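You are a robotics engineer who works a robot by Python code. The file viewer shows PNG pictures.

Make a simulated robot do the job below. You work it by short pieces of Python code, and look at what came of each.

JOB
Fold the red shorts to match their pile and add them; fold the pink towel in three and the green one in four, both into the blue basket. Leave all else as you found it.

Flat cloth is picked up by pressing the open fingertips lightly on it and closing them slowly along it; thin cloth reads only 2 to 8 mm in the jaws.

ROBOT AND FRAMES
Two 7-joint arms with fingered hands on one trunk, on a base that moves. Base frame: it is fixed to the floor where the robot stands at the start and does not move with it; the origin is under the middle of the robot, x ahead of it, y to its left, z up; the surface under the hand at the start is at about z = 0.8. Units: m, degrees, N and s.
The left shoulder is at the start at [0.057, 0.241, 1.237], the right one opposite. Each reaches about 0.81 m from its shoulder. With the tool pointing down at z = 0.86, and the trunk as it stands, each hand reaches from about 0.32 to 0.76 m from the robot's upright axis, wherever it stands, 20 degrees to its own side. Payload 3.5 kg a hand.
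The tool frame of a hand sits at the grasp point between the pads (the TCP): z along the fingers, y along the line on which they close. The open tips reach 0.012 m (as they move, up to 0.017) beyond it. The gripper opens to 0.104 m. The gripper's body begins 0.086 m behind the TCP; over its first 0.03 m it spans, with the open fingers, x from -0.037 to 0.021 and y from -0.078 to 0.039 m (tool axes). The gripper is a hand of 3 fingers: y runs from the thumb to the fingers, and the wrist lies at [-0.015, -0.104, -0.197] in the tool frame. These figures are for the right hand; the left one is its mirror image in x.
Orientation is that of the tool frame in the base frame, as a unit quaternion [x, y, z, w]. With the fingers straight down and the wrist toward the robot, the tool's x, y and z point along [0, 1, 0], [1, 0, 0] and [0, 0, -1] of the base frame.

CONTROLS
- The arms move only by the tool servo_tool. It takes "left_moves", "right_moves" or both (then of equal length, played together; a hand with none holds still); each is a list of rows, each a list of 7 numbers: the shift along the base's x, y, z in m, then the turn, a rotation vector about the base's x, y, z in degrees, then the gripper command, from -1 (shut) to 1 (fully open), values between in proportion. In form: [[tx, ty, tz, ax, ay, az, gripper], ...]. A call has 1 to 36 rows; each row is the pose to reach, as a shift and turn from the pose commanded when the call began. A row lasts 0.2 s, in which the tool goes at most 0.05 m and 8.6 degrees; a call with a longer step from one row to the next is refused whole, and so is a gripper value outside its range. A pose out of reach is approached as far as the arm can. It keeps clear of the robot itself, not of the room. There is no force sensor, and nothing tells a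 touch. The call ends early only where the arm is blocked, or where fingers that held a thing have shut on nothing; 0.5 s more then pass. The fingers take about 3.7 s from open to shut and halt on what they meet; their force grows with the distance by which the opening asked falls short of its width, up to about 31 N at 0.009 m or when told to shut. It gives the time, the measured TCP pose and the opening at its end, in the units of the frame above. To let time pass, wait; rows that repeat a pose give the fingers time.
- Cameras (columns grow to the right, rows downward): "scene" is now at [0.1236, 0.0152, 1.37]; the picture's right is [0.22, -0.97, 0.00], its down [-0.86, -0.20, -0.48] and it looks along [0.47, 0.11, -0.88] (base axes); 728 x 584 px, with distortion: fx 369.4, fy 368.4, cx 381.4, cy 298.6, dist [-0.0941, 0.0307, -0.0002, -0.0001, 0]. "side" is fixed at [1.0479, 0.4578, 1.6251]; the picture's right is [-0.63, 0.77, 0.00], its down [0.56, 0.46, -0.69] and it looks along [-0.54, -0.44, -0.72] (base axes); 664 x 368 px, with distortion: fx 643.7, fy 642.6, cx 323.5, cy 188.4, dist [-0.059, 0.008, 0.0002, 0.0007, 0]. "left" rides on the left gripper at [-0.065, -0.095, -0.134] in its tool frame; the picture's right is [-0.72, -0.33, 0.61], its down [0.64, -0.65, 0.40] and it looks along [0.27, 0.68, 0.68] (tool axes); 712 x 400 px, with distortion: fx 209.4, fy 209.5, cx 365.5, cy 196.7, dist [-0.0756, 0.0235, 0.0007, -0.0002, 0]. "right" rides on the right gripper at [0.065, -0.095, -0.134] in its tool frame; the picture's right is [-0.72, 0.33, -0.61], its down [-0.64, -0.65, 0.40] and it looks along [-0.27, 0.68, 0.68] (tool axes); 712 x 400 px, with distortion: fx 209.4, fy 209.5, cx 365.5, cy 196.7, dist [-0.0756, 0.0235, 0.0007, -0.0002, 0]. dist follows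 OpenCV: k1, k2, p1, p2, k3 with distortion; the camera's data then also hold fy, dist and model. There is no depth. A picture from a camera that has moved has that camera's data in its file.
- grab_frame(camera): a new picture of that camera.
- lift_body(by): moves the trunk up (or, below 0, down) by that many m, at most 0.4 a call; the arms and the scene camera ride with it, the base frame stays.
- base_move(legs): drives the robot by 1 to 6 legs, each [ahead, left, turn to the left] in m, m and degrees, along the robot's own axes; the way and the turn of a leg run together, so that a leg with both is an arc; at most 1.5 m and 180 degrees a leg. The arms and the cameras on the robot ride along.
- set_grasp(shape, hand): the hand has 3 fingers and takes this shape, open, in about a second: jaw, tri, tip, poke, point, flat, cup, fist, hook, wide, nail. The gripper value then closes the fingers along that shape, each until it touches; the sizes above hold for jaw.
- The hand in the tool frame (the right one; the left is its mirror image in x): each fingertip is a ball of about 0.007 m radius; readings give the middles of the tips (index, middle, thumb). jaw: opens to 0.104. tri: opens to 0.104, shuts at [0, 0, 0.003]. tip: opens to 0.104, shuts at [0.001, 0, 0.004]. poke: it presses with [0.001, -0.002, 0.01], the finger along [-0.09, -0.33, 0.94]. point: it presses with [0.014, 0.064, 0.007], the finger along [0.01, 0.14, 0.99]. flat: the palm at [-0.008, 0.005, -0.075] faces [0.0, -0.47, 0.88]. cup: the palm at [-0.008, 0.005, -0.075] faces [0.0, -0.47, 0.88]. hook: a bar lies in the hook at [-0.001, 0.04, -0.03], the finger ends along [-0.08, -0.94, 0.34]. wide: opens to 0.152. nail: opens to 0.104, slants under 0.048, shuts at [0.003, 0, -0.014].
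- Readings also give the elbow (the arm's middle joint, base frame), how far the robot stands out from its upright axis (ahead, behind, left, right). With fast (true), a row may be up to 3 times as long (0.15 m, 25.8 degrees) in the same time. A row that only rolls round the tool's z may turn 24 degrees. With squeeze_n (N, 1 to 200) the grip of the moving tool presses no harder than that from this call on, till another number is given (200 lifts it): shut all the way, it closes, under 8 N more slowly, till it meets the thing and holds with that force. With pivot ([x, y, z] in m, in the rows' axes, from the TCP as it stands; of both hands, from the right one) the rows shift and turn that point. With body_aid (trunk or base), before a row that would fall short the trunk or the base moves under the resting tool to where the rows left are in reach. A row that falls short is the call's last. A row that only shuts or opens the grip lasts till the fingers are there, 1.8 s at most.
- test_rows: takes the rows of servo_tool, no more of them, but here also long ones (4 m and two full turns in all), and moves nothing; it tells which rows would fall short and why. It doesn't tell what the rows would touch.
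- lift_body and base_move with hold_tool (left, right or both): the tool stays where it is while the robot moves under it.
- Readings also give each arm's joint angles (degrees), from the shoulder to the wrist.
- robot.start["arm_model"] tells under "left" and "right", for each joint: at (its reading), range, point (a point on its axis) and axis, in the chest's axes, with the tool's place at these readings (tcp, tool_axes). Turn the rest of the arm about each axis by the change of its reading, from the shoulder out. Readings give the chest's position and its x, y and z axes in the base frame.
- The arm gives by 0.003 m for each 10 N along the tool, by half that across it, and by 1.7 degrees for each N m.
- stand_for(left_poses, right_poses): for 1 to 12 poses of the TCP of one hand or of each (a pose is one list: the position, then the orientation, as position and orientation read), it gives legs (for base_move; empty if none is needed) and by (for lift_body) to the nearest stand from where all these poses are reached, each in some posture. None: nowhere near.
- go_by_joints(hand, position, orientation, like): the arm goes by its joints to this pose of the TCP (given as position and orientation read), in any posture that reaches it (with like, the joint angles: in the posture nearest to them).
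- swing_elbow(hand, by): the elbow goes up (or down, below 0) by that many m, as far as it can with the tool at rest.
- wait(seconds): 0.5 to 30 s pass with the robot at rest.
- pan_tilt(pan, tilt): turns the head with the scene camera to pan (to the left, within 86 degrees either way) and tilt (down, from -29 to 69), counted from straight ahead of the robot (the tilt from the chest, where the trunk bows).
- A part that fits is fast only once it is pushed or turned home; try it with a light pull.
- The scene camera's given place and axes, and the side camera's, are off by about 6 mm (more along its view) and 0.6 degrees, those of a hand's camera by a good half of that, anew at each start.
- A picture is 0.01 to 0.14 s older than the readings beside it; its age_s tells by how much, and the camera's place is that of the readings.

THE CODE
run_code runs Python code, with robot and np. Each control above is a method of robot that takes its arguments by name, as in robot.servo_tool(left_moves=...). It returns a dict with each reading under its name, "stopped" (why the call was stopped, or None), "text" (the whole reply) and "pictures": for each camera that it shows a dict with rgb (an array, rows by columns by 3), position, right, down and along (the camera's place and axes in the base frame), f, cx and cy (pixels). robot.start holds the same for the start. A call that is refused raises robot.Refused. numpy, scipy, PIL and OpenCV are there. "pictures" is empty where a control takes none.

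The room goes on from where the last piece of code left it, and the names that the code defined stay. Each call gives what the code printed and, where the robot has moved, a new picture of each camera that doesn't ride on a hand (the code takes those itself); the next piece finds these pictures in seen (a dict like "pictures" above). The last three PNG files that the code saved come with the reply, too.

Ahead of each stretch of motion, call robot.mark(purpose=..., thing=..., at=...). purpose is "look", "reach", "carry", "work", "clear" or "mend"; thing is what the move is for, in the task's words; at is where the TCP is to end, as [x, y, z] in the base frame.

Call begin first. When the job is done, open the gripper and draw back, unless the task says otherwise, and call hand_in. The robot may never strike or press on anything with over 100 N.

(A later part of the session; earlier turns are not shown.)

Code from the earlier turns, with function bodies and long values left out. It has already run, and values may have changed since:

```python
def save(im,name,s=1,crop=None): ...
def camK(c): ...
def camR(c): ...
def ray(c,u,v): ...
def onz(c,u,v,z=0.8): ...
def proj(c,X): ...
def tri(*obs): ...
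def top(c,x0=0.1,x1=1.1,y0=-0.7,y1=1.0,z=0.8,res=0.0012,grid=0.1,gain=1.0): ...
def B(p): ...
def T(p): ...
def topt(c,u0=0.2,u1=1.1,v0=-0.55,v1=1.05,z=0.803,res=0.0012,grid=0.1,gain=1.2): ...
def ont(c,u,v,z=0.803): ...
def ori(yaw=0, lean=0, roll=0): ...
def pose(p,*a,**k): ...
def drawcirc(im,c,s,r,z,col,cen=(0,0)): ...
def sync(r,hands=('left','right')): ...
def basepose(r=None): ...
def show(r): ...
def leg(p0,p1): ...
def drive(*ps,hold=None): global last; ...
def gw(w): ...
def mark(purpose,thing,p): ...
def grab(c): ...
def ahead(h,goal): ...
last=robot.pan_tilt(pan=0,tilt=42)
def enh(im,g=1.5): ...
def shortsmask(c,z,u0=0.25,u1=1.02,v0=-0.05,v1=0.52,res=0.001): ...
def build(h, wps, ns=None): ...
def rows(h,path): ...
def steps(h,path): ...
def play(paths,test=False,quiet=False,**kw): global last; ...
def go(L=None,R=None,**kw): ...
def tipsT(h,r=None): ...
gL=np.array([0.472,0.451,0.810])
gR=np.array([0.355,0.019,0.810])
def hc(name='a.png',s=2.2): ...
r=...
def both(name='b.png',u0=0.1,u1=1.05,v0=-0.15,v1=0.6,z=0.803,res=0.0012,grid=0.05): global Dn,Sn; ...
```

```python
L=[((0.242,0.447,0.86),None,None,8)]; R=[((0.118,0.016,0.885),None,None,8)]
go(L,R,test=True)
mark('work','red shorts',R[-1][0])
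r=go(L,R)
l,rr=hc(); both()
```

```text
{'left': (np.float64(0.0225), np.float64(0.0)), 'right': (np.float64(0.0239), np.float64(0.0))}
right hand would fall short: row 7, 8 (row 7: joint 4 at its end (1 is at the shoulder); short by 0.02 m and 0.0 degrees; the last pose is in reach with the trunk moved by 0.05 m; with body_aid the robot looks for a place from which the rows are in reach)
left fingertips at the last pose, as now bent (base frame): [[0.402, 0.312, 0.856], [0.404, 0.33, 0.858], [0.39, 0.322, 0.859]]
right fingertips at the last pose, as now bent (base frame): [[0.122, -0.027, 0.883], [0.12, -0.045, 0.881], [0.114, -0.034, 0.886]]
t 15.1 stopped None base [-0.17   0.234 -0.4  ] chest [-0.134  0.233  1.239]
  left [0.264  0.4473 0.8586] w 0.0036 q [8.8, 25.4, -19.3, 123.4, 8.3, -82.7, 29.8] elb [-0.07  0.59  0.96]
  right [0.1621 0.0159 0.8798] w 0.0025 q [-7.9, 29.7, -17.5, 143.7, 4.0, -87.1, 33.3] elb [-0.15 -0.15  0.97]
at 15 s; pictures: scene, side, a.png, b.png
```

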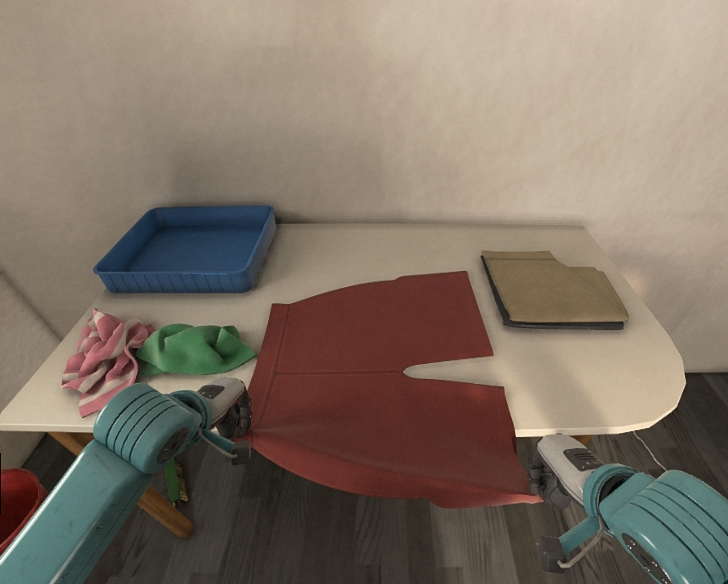

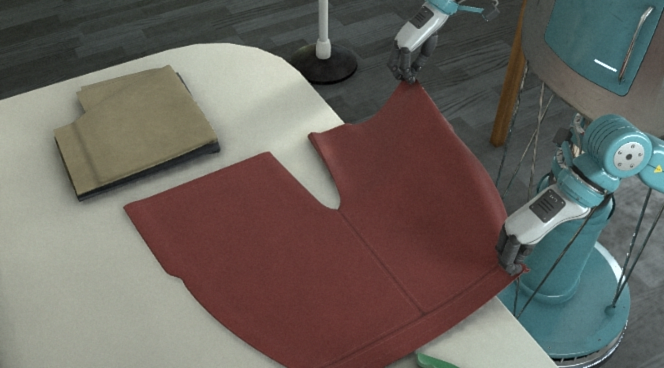

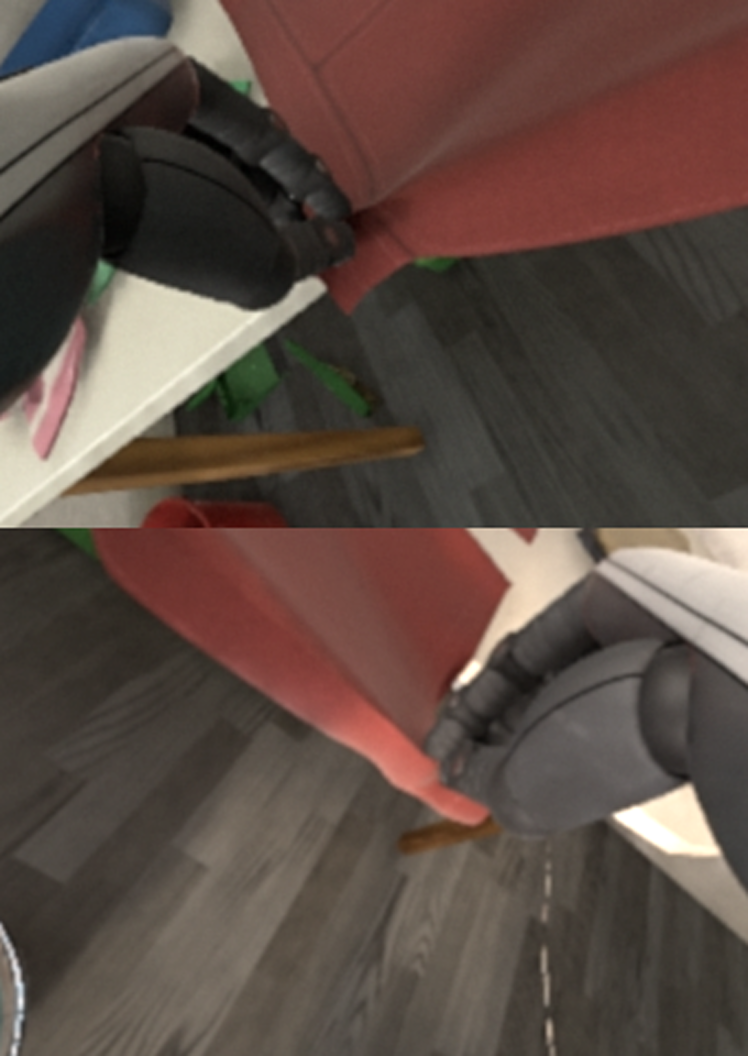

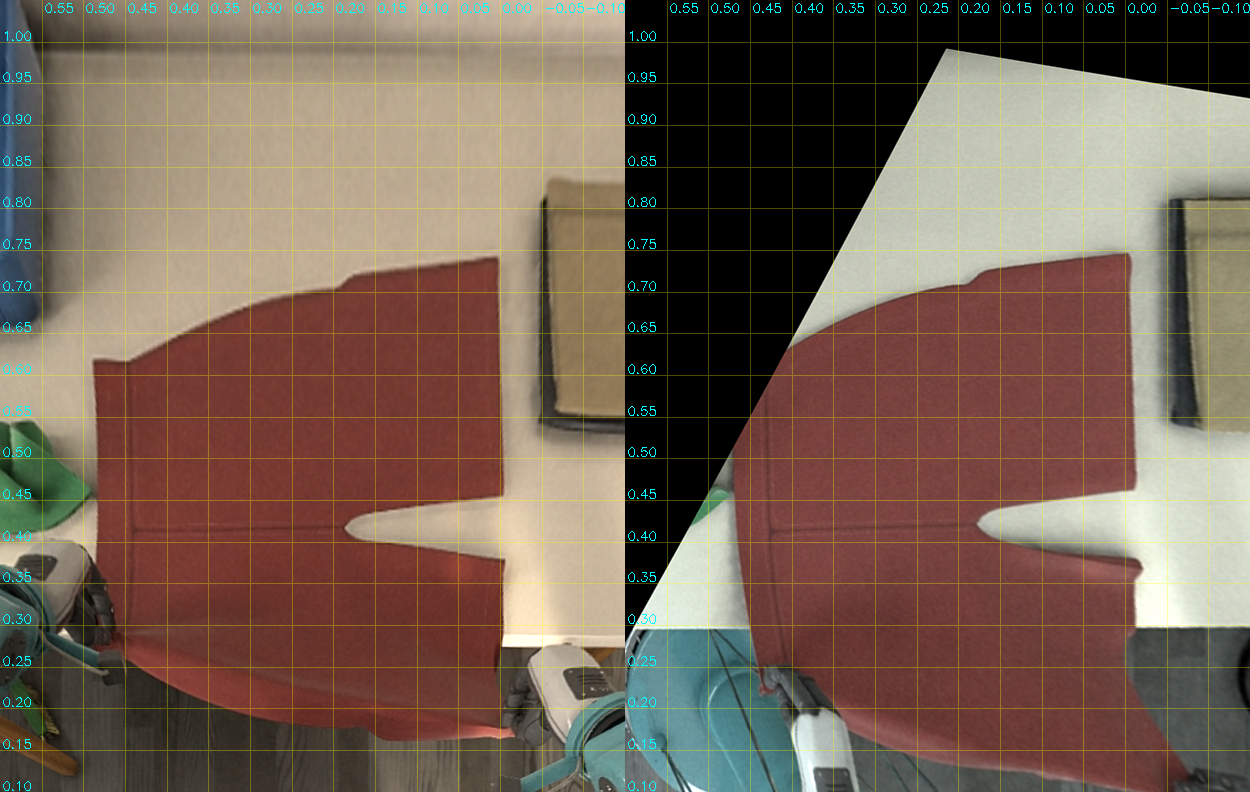

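```python
r=robot.test_rows(left_moves=[[0,0,0,0,0,0,-1]],right_moves=[[0,0,0,0,0,0,-1]]); print(r)
for h in ('left','right'): print([B(t).round(3) for t in tipsT(h)])
print(last['text'][:300])
sync(last)
def ok(paths):
    a={h+'_moves':rows(h,p) for h,p in paths.items()}
    r=robot.test_rows(**a); t=r['text'].split('\n'); t=[x for x in t if 'fingertips at the last' not in x]
    return t[0].startswith('every row'),'\n'.join(t)
def go(L=None,R=None,test=False,force=False,**kw):
    ps={}
    if L: ps['left']=build('left',L)
    if R: ps['right']=build('right',R)
    return run(ps,test,force,**kw)
def run(ps,test=False,force=False,**kw):
    good,t=ok(ps)
    if test: print({h:steps(h,p) for h,p in ps.items()},t); return good
    if not good and not force: raise RuntimeError(t)
    return play(ps,**kw)
def tp(h,ps):
    print(h,ok({h:[(np.array(p,float),R,-1) for p,R in ps]})[1])
du=np.array([0.22,0,0])
for ln in (0,-10,-20,-30):
    print(ln)
    tp('right',[((0.22,0.016,0.99),ori(0,10)),((0.31,0.016,1.06),ori(0,10)),(np.array((0.62,0.016,1.0))-du,ori(0,ln/2)),(np.array((0.69,0.016,0.83))-du,ori(0,ln))])
    tp('left',[((0.31,0.447,0.93),ori(0,0)),(np.array((0.57,0.447,0.83))-du,ori(0,ln*1.5))])
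```

```text
{'stopped': None, 'text': 'every row is in reach\nleft fingertips at the last pose, as now bent (base frame): [[0.423, 0.304, 0.855], [0.425, 0.321, 0.857], [0.411, 0.314, 0.858]]\nright fingertips at the last pose, as now bent (base frame): [[0.162, -0.043, 0.878], [0.161, -0.061, 0.876], [0.155, -0.05, 0.881]]', 'every row is in reach': '', 'left fingertips at the last pose, as now bent (base frame)': [[0.423, 0.304, 0.855], [0.425, 0.321, 0.857], [0.411, 0.314, 0.858]], 'right fingertips at the last pose, as now bent (base frame)': [[0.162, -0.043, 0.878], [0.161, -0.061, 0.876], [0.155, -0.05, 0.881]], 'pictures': {}}
[array([0.422, 0.305, 0.854]), array([0.425, 0.322, 0.857]), array([0.41 , 0.315, 0.858])]
[array([ 0.162, -0.043,  0.878]), array([ 0.161, -0.061,  0.875]), array([ 0.154, -0.05 ,  0.881])]
t: 15.1
left_position: [0.4134, 0.3144, 0.8586]
left_orientation: [0.83, 0.558, 0.001, 0.001]
left_width: 0.0036
left_shape: jaw
left_fingertips: [[-0.0055, 0.0117, 0.0044], [0.0112, 0.0078, 0.0019], [-0.001, -0.0036, 0.0006]]
left_joint angles: [8.8, 25.4, -19.3, 123.4, 8.3, -82.7, 29.8]
left_elbow
0
right right hand would fall short: row 1, 2 (row 1: joint 4 at its end (1 is at the shoulder); short by 0.121 m and 10.0 degrees; another posture of the arm reaches the last pose; with body_aid the robot looks for a place from which the rows are in reach)
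left every row is in reach
-10
right right hand would fall short: row 1, 2 (row 1: joint 4 at its end (1 is at the shoulder); short by 0.121 m and 10.0 degrees; another posture of the arm reaches the last pose; with body_aid the robot looks for a place from which the rows are in reach)
left every row is in reach
-20
right right hand would fall short: row 1, 2 (row 1: joint 4 at its end (1 is at the shoulder); short by 0.121 m and 10.0 degrees; the last pose is in reach with the trunk moved by -0.1 m; with body_aid the robot looks for a place from which the rows are in reach)
left every row is in reach
-30
right right hand would fall short: row 1, 2, 4 (row 1: joint 4 at its end (1 is at the shoulder); short by 0.121 m and 10.0 degrees; the last pose is in reach with the trunk moved by -0.2 m; with body_aid the robot looks for a place from which the rows are in reach)
left every row is in reach
at 15 s; pictures: scene, side
```

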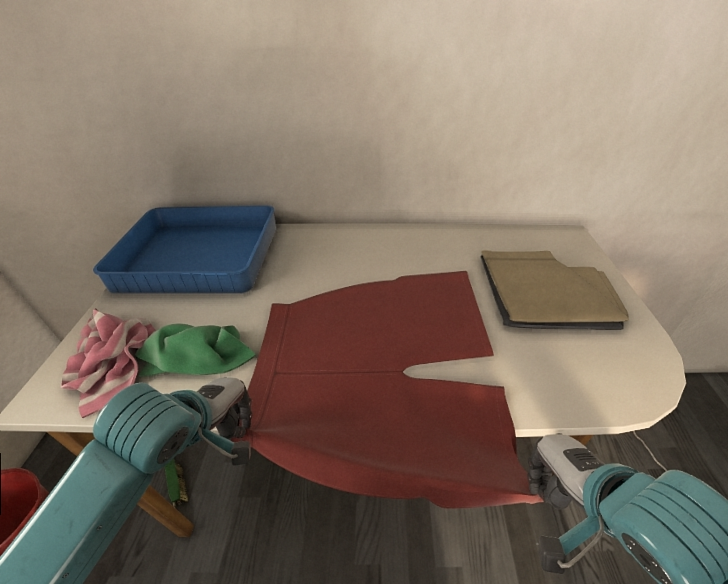

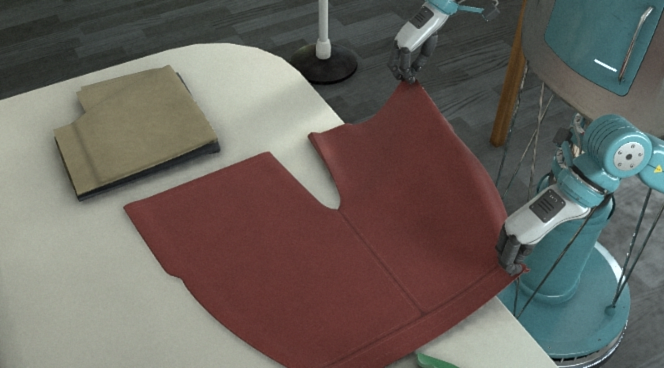

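```python
def tpath(h,pts,n=3):
    p=build(h,[(q,R,None,n) for q,R in pts]); print(h,ok({h:p})[1][:260])
tpath('right',[((0.24,0.016,0.96),ori(0,0)),((0.33,0.016,1.04),ori(0,0)),((0.42,0.016,1.075),ori(0,0)),((0.52,0.016,1.06),ori(0,0))])
tpath('right',[((0.24,0.016,0.96),ori(0,0)),((0.33,0.016,1.03),ori(0,0))])
tpath('right',[((0.24,0.016,0.96),ori(0,0)),((0.33,0.016,1.05),ori(0,15))])
tpath('right',[((0.24,0.016,0.96),ori(0,0)),((0.32,0.016,1.05),ori(0,0))])
tpath('right',[((0.24,0.016,0.96),ori(0,0)),((0.32,0.016,1.05),ori(0,0)),((0.40,0.016,0.98),ori(0,-10)),((0.47,0.016,0.83),ori(0,-15))])
```

```text
right every row is in reach
right every row is in reach
right every row is in reach
right every row is in reach
right every row is in reach
at 15 s; pictures: scene, side
```

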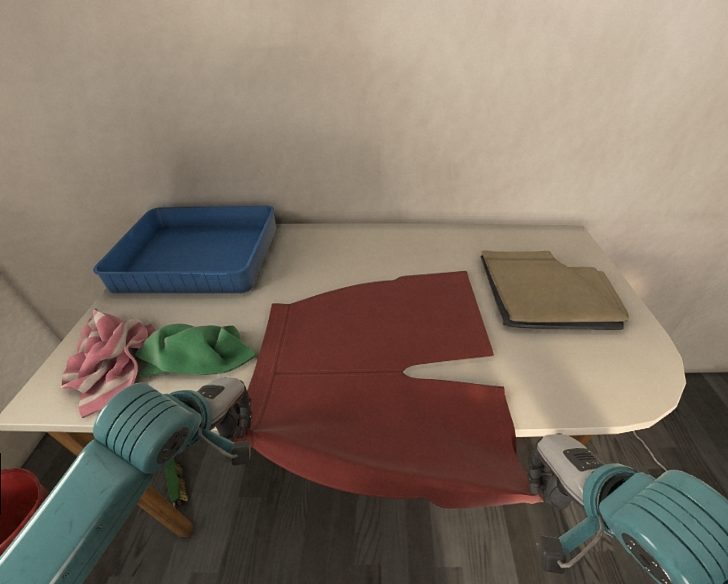

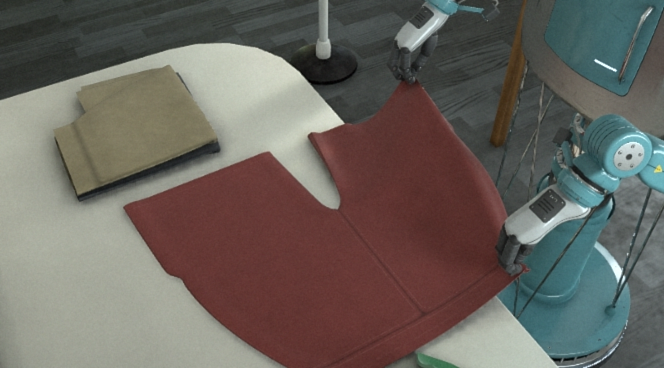

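```python
mark('work','red shorts',(0.53,0.016,1.055))
r=go([((0.287,0.447,0.893),ori(0,-3),None,4),((0.318,0.447,0.927),ori(0,-10),None,4)],[((0.24,0.016,0.96),ori(0,0),None,4),((0.322,0.016,1.053),ori(0,0),None,4)])
Dm=grab('side')
b=basepose()
r=drive((b[0]+0.205,b[1],b[2]))
l,rr=hc(); both()
save(np.vstack([Dm['rgb'],Dn['rgb']]),'c.png',1.7)
```

```text
t 17.4 stopped None base [-0.17   0.234 -0.4  ] chest [-0.134  0.233  1.238]
  left [0.3182 0.4464 0.9275] w 0.0036 q [32.1, 20.7, -18.6, 111.3, 19.7, -103.0, 25.0] elb [0.04 0.57 0.99]
  right [0.3216 0.0164 1.0533] w 0.0025 q [45.0, 22.4, -18.0, 121.8, 24.5, -114.3, 28.9] elb [ 0.08 -0.12  1.03]
t 20.3 stopped None base [ 0.029  0.233 -0.4  ] chest [0.068 0.232 1.238]
  left [0.5204 0.4459 0.9271] w 0.0036 q [32.0, 20.7, -18.6, 111.3, 19.7, -103.0, 25.0] elb [0.24 0.57 0.99]
  right [0.5238 0.0161 1.0527] w 0.0025 q [44.9, 22.4, -18.0, 121.9, 24.4, -114.2, 29.0] elb [ 0.28 -0.12  1.03]
at 21 s; pictures: scene, side, a.png, b.png, c.png
```

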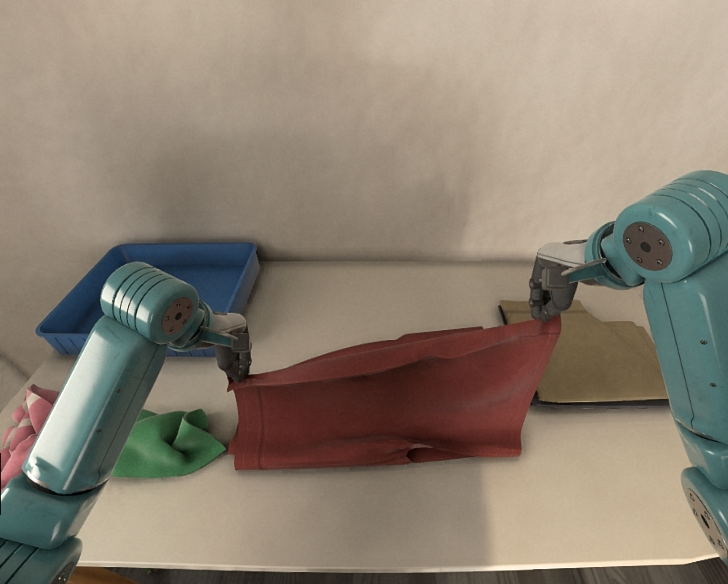

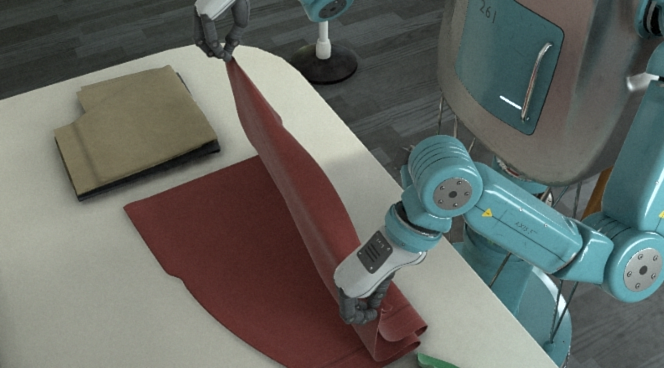

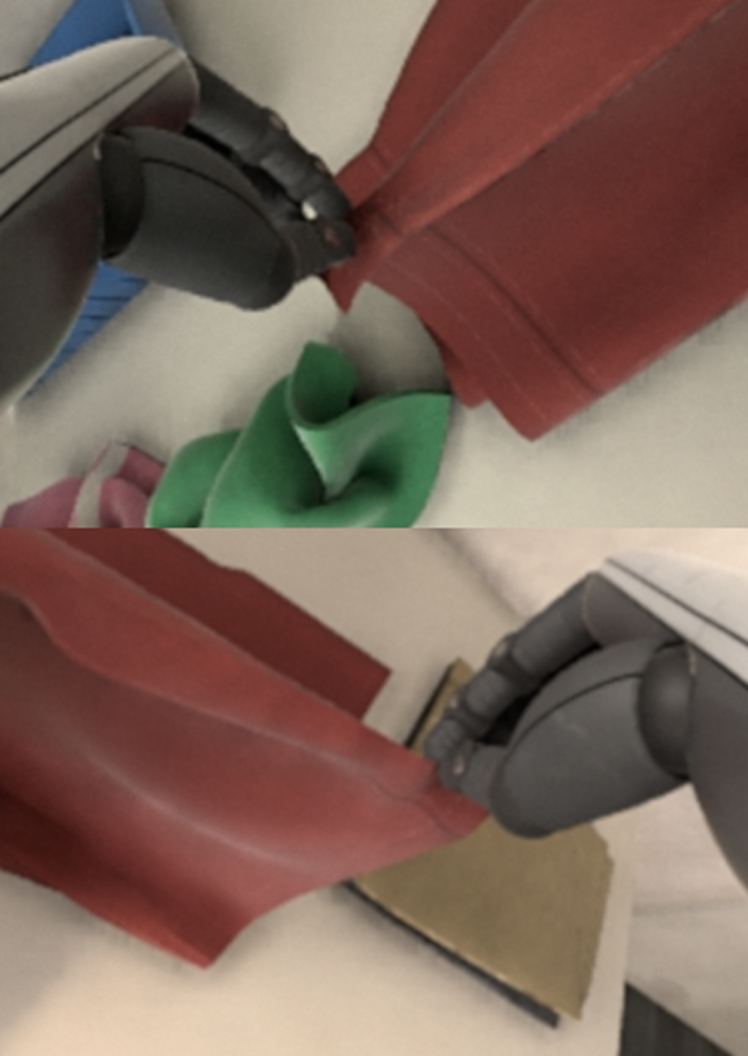

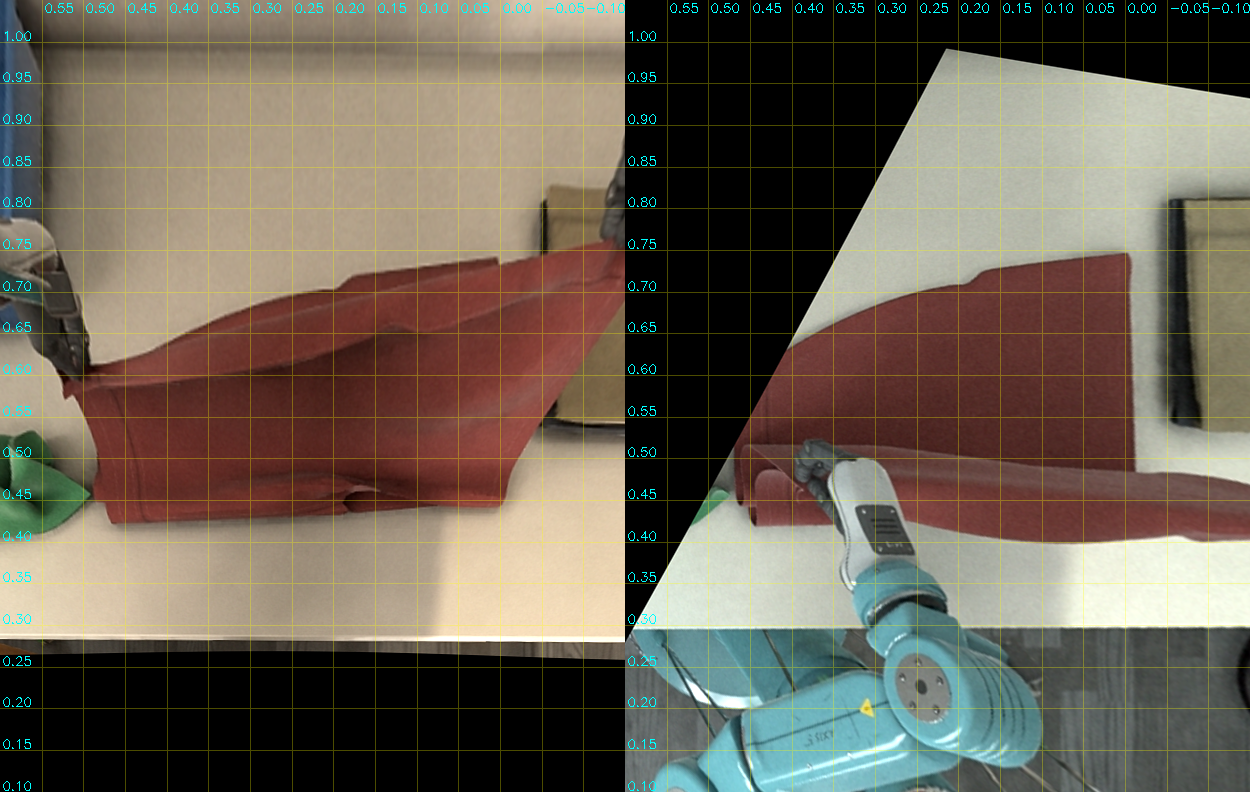

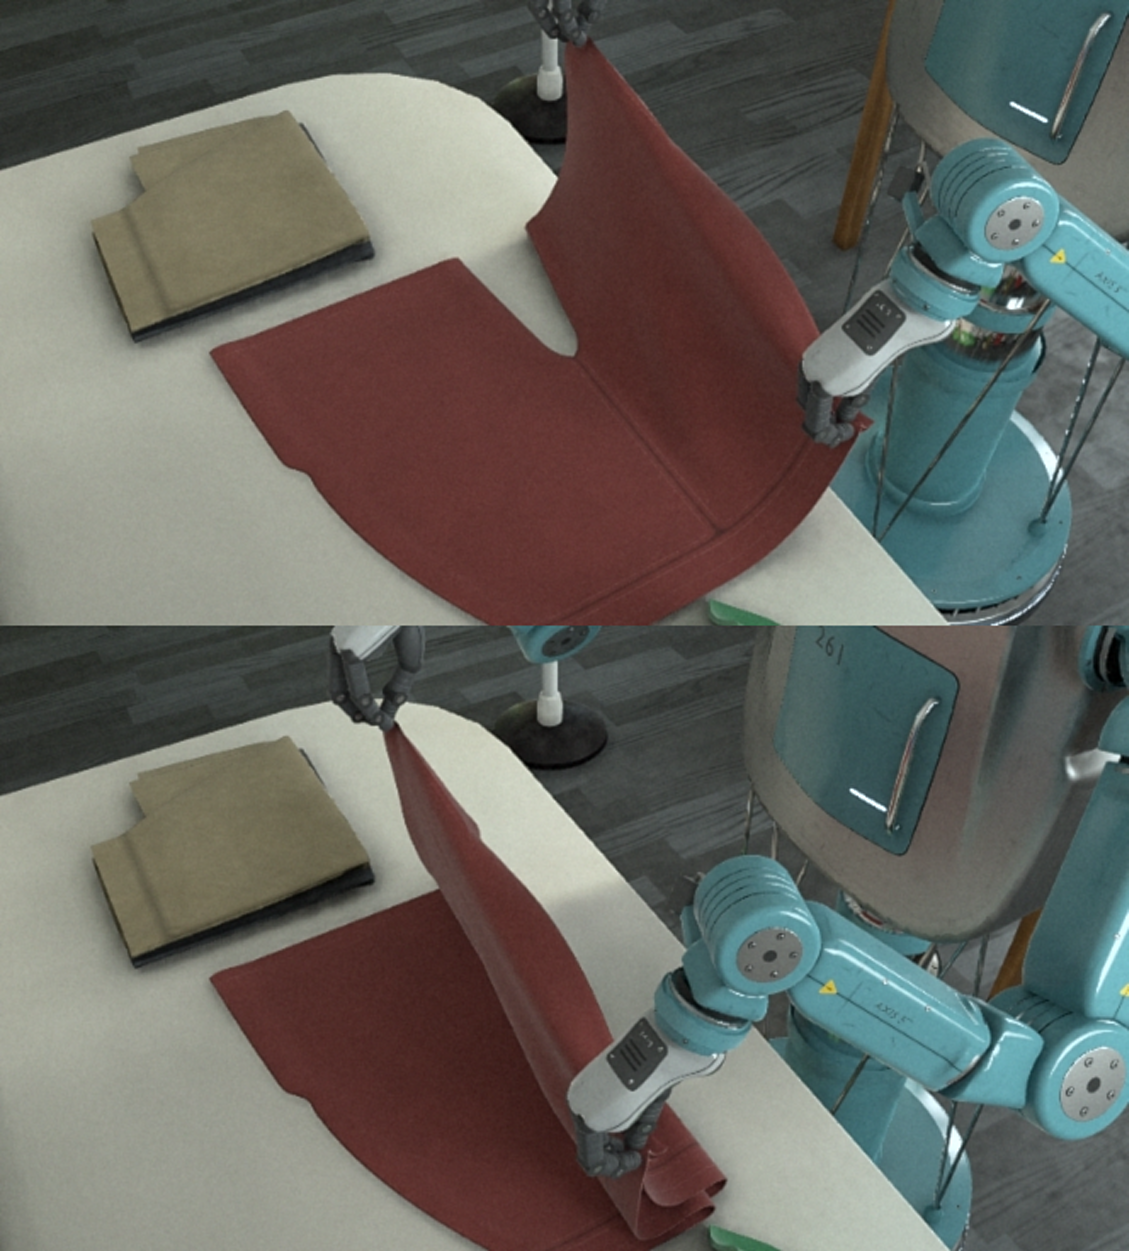

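```python
save(enh(Dn['rgb'],1.6),'a.png',7,(310,250,470,368))
save(enh(Sn['rgb'],1.7),'b.png',3.8,(200,290,580,490))
save(np.vstack([enh(l['rgb']),enh(rr['rgb'])]),'c.png',1.6)
```

```text
at 21 s; pictures: a.png, b.png, c.png
```

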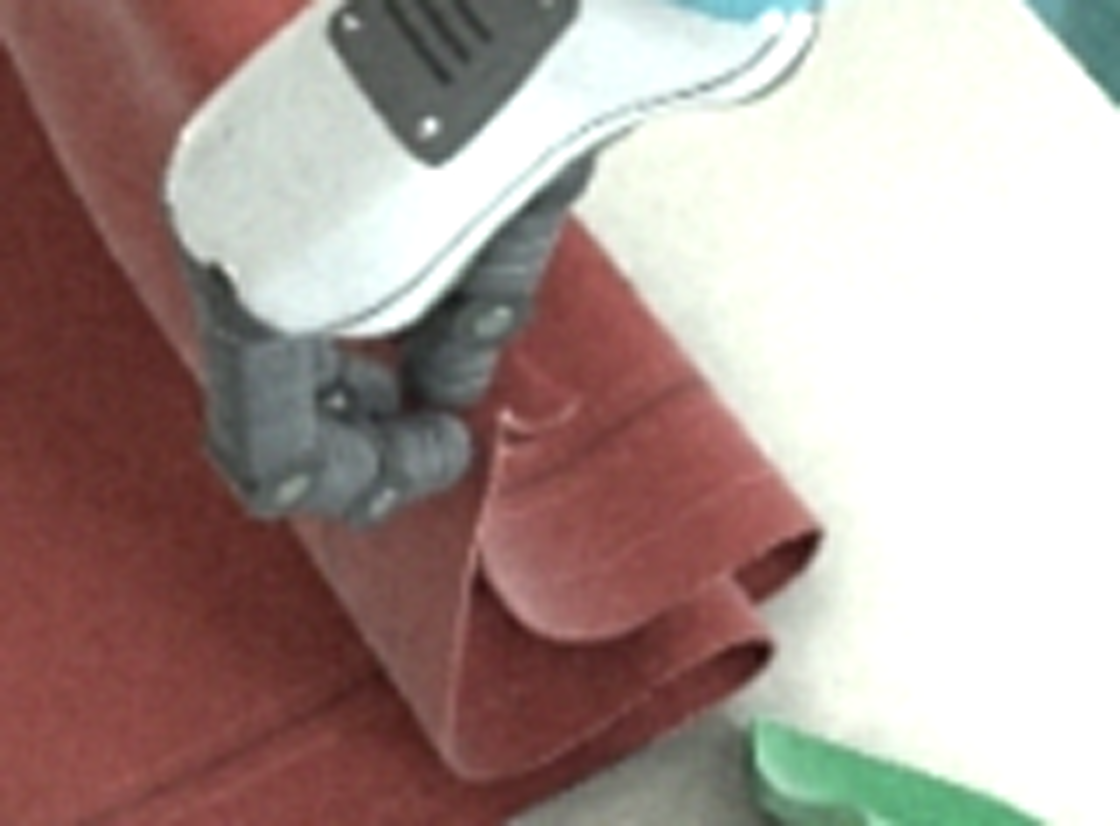

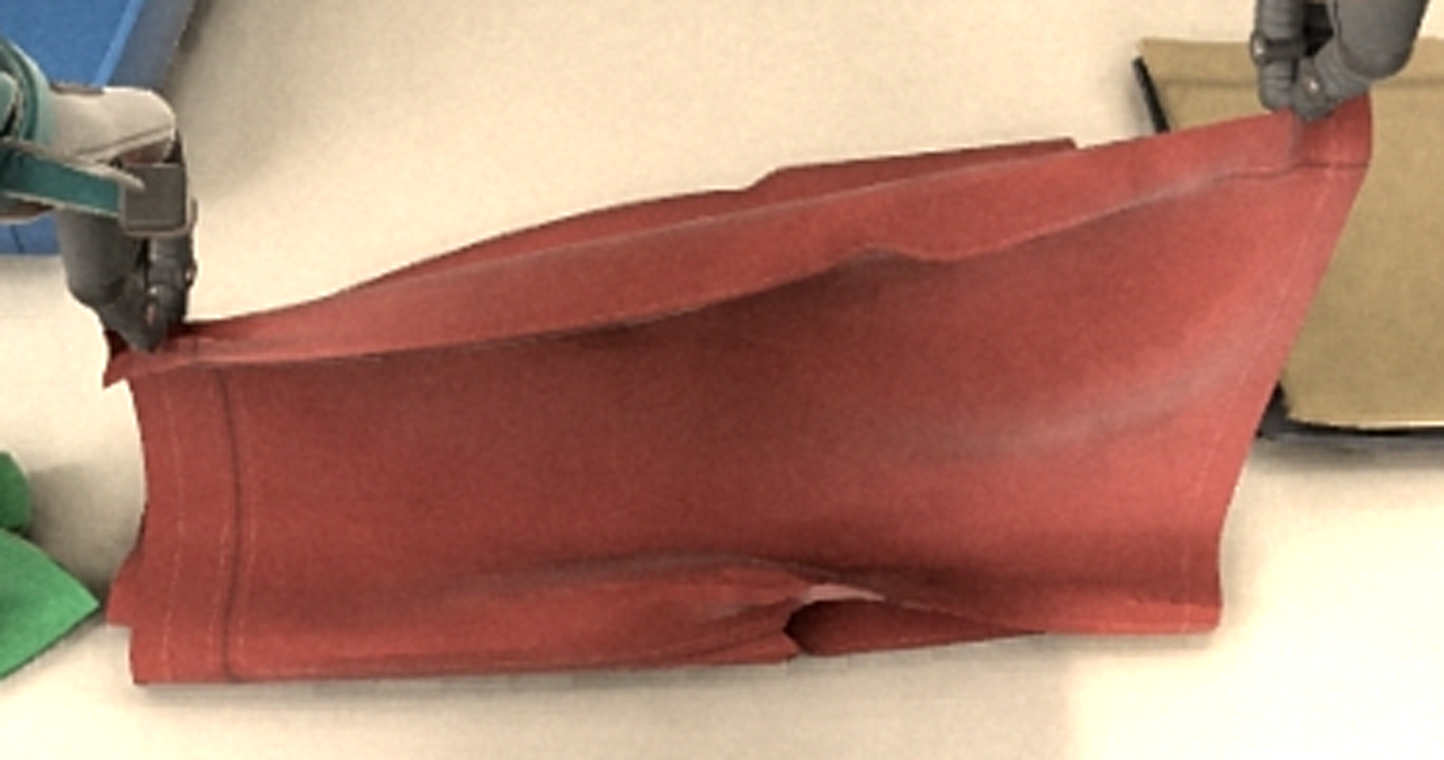

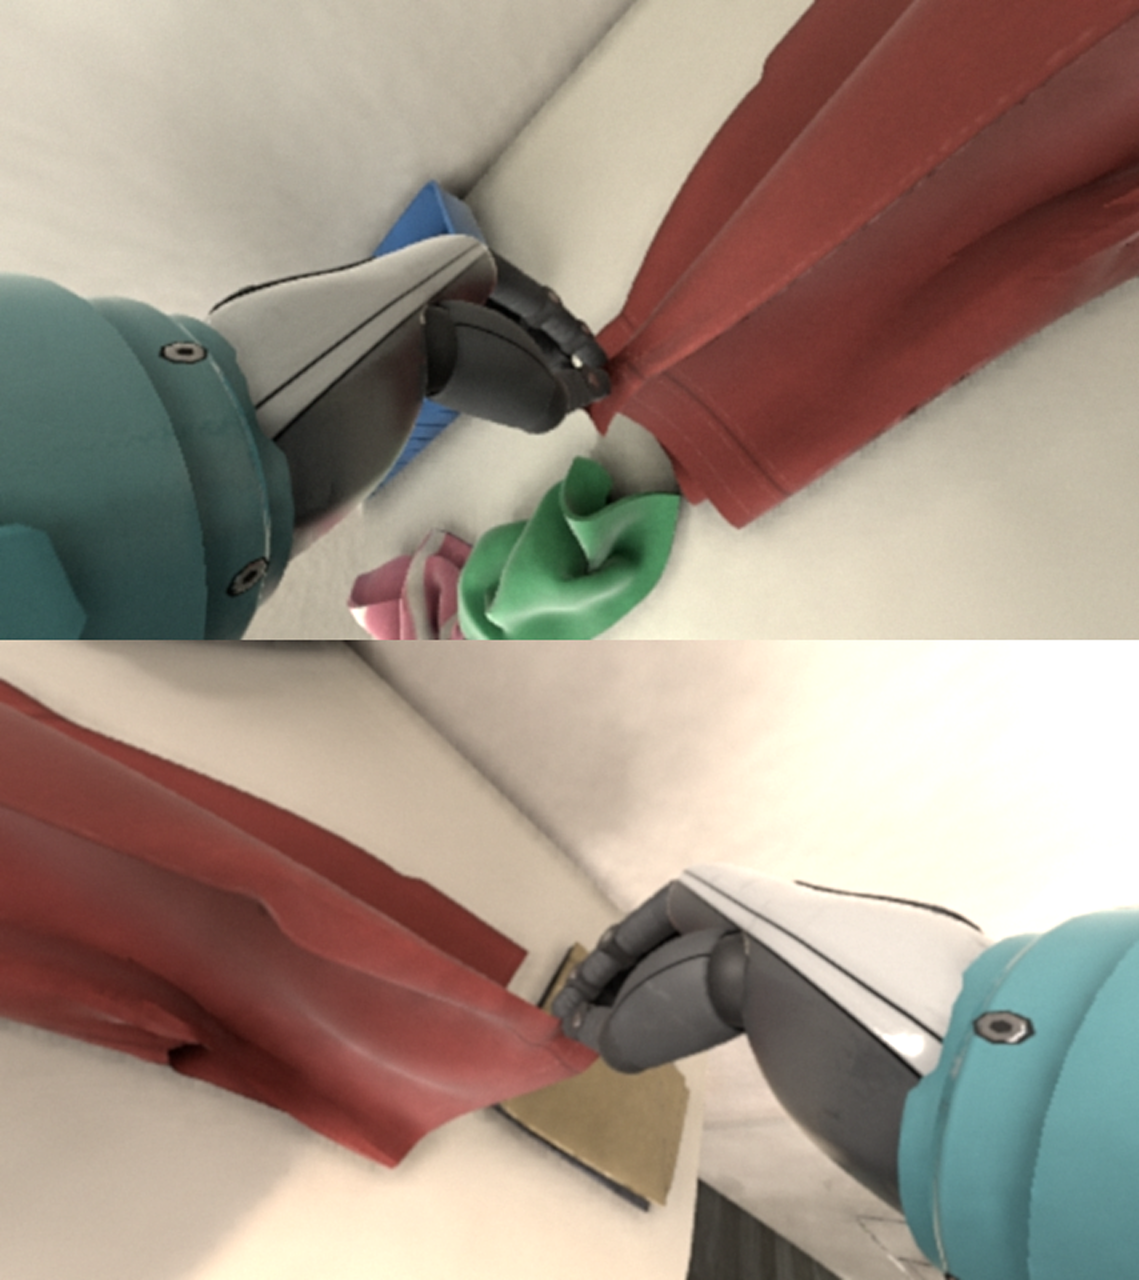

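```python
def onv(c,u,v,vv):
    o,d=ray(c,u,v); o=T(o); d=T(d); return o+d*(vv-o[1])/d[1]
for n,p in [('front fold',(772,650)),('front sag',(470,778)),('top',(505,412)),('back fold',(820,530)),('back sag',(585,640)),('flap',(578,405)),('lower edge',(520,822))]:
    u,v=310+(p[0]+.5)/7-.5,250+(p[1]+.5)/7-.5
    print(n,onv(Dn,u,v,0.472).round(3),ont(Dn,u,v,0.806).round(3))
def triT(*o):
    X,e=tri(*o); return T(X).round(4),np.round(e,4)
print(triT((Dn,310+772/7,250+650/7),(Sn,200+108/3.8,290+622/3.8),(l,692/1.6,504/1.6)))
print(triT((Dn,310+820/7,250+530/7),(Sn,200+133/3.8,290+684/3.8),(l,741/1.6,527/1.6)))
print(triT((Dn,310+578/7,250+405/7),(Sn,200+105/3.8,290+385/3.8),(l,604/1.6,435/1.6)))
print(ont(Sn,200+1218/3.8,290+630/3.8,0.81),ont(Sn,200+790/3.8,290+655/3.8,0.805))
```

```text
front fold [0.454 0.472 0.824] [0.446 0.464 0.806]
front sag [0.526 0.472 0.835] [0.516 0.459 0.806]
top [0.528 0.472 0.964] [0.463 0.389 0.806]
back fold [0.448 0.472 0.864] [0.421 0.445 0.806]
back sag [0.502 0.472 0.867] [0.478 0.444 0.806]
flap [0.512 0.472 0.955] [0.449 0.395 0.806]
lower edge [0.512 0.472 0.805] [0.512 0.473 0.806]
(array([0.4476, 0.474 , 0.8165]), array([0.0051, 0.0069, 0.0021]))
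(array([0.4217, 0.4548, 0.8148]), array([0.0055, 0.0083, 0.0029]))
(array([0.4954, 0.4589, 0.922 ]), array([0.004 , 0.005 , 0.0013]))
[0.43888106 0.0010639  0.81      ] [0.43455002 0.18637508 0.805     ]
at 21 s; pictures: none, as the robot has not moved
```

```python
L=[((0.558,0.450,0.89),ori(0,-25),None,4),((0.587,0.452,0.835),ori(0,-42),None,5)]
R=[((0.635,0.019,0.965),ori(0,-4),None,4),((0.706,0.021,0.838),ori(0,-6),None,5)]
if go(L,R,test=True):
    mark('work','red shorts',R[-1][0])
    r=go(L,R)
    l,rr=hc(); both(u0=0.3,u1=0.85,res=0.001)
```

```text
{'left': (np.float64(0.0139), np.float64(3.71)), 'right': (np.float64(0.0389), np.float64(1.04))} every row is in reach
t 23.4 stopped None base [ 0.03   0.233 -0.4  ] chest [0.068 0.232 1.238]
  left [0.5866 0.452  0.8354] w 0.0035 q [68.0, 4.1, -24.3, 21.6, 23.8, -86.7, 5.4] elb [0.37 0.48 1.12]
  right [0.7058 0.0209 0.8386] w 0.0024 q [60.6, 7.0, -28.8, 37.4, 20.7, -56.8, 12.8] elb [ 0.35 -0.03  1.08]
at 23 s; pictures: scene, side, a.png, b.png
```

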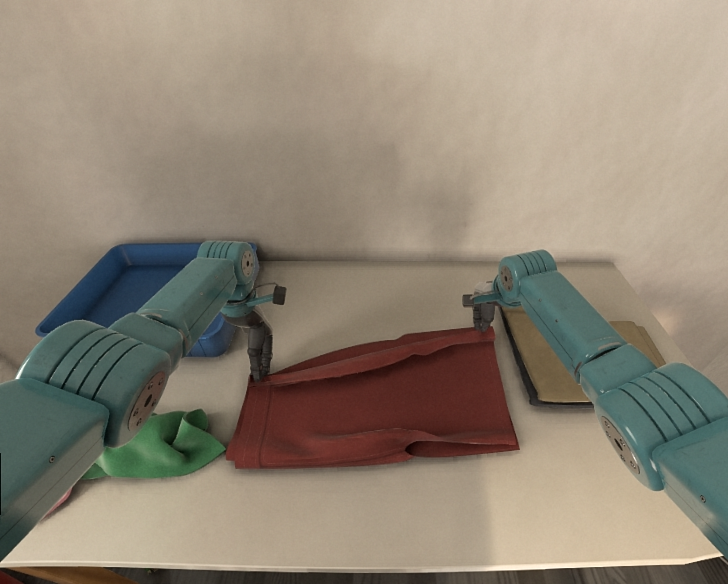

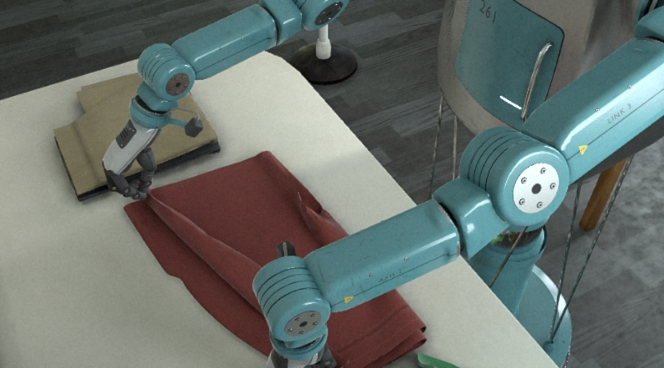

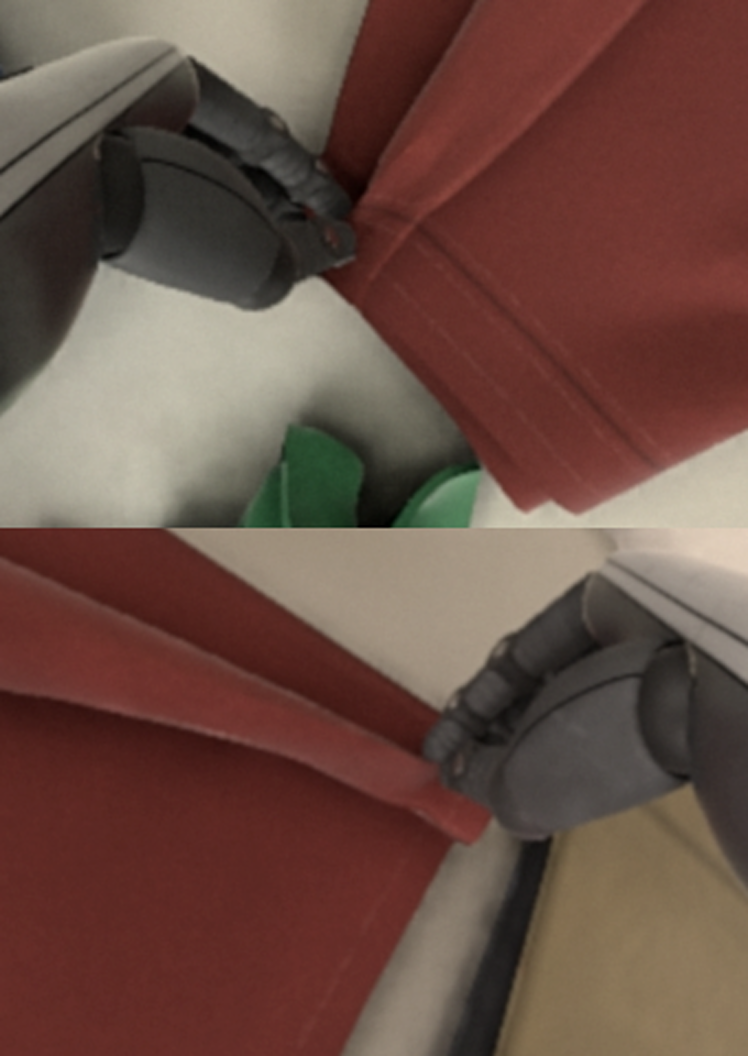

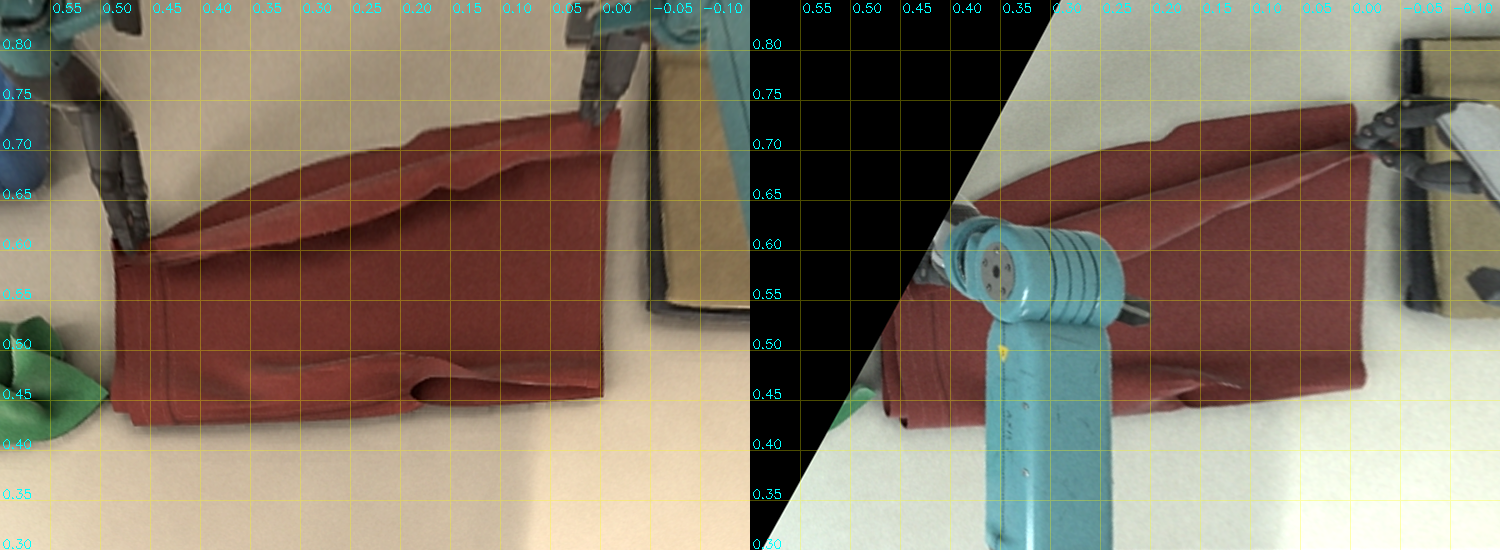

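```python
mark('clear','red shorts',(0.70,0.02,0.90))
L=[((0.590,0.452,0.833),None,gw(0.025),5),((0.60,0.455,0.85),ori(0,-35),gw(0.045),3),((0.59,0.46,0.905),ori(0,-15),gw(0.06),4)]
R=[((0.710,0.021,0.834),None,gw(0.025),5),((0.718,0.020,0.85),ori(0,-3),gw(0.045),3),((0.71,0.02,0.905),ori(0,5),gw(0.06),4)]
r=go(L,R)
l,rr=hc(); both(u0=0.3,u1=0.85,res=0.001)
```

```text
t 26.3 stopped None base [ 0.03   0.233 -0.4  ] chest [0.069 0.232 1.238]
  left [0.5902 0.4601 0.9049] w 0.0584 q [44.0, 17.9, -20.8, 85.7, 21.6, -95.2, 18.8] elb [0.29 0.55 1.02]
  right [0.7101 0.0198 0.9051] w 0.061 q [53.0, 13.5, -27.9, 64.2, 16.2, -63.2, 19.8] elb [ 0.32 -0.07  1.05]
at 26 s; pictures: scene, side, a.png, b.png
```

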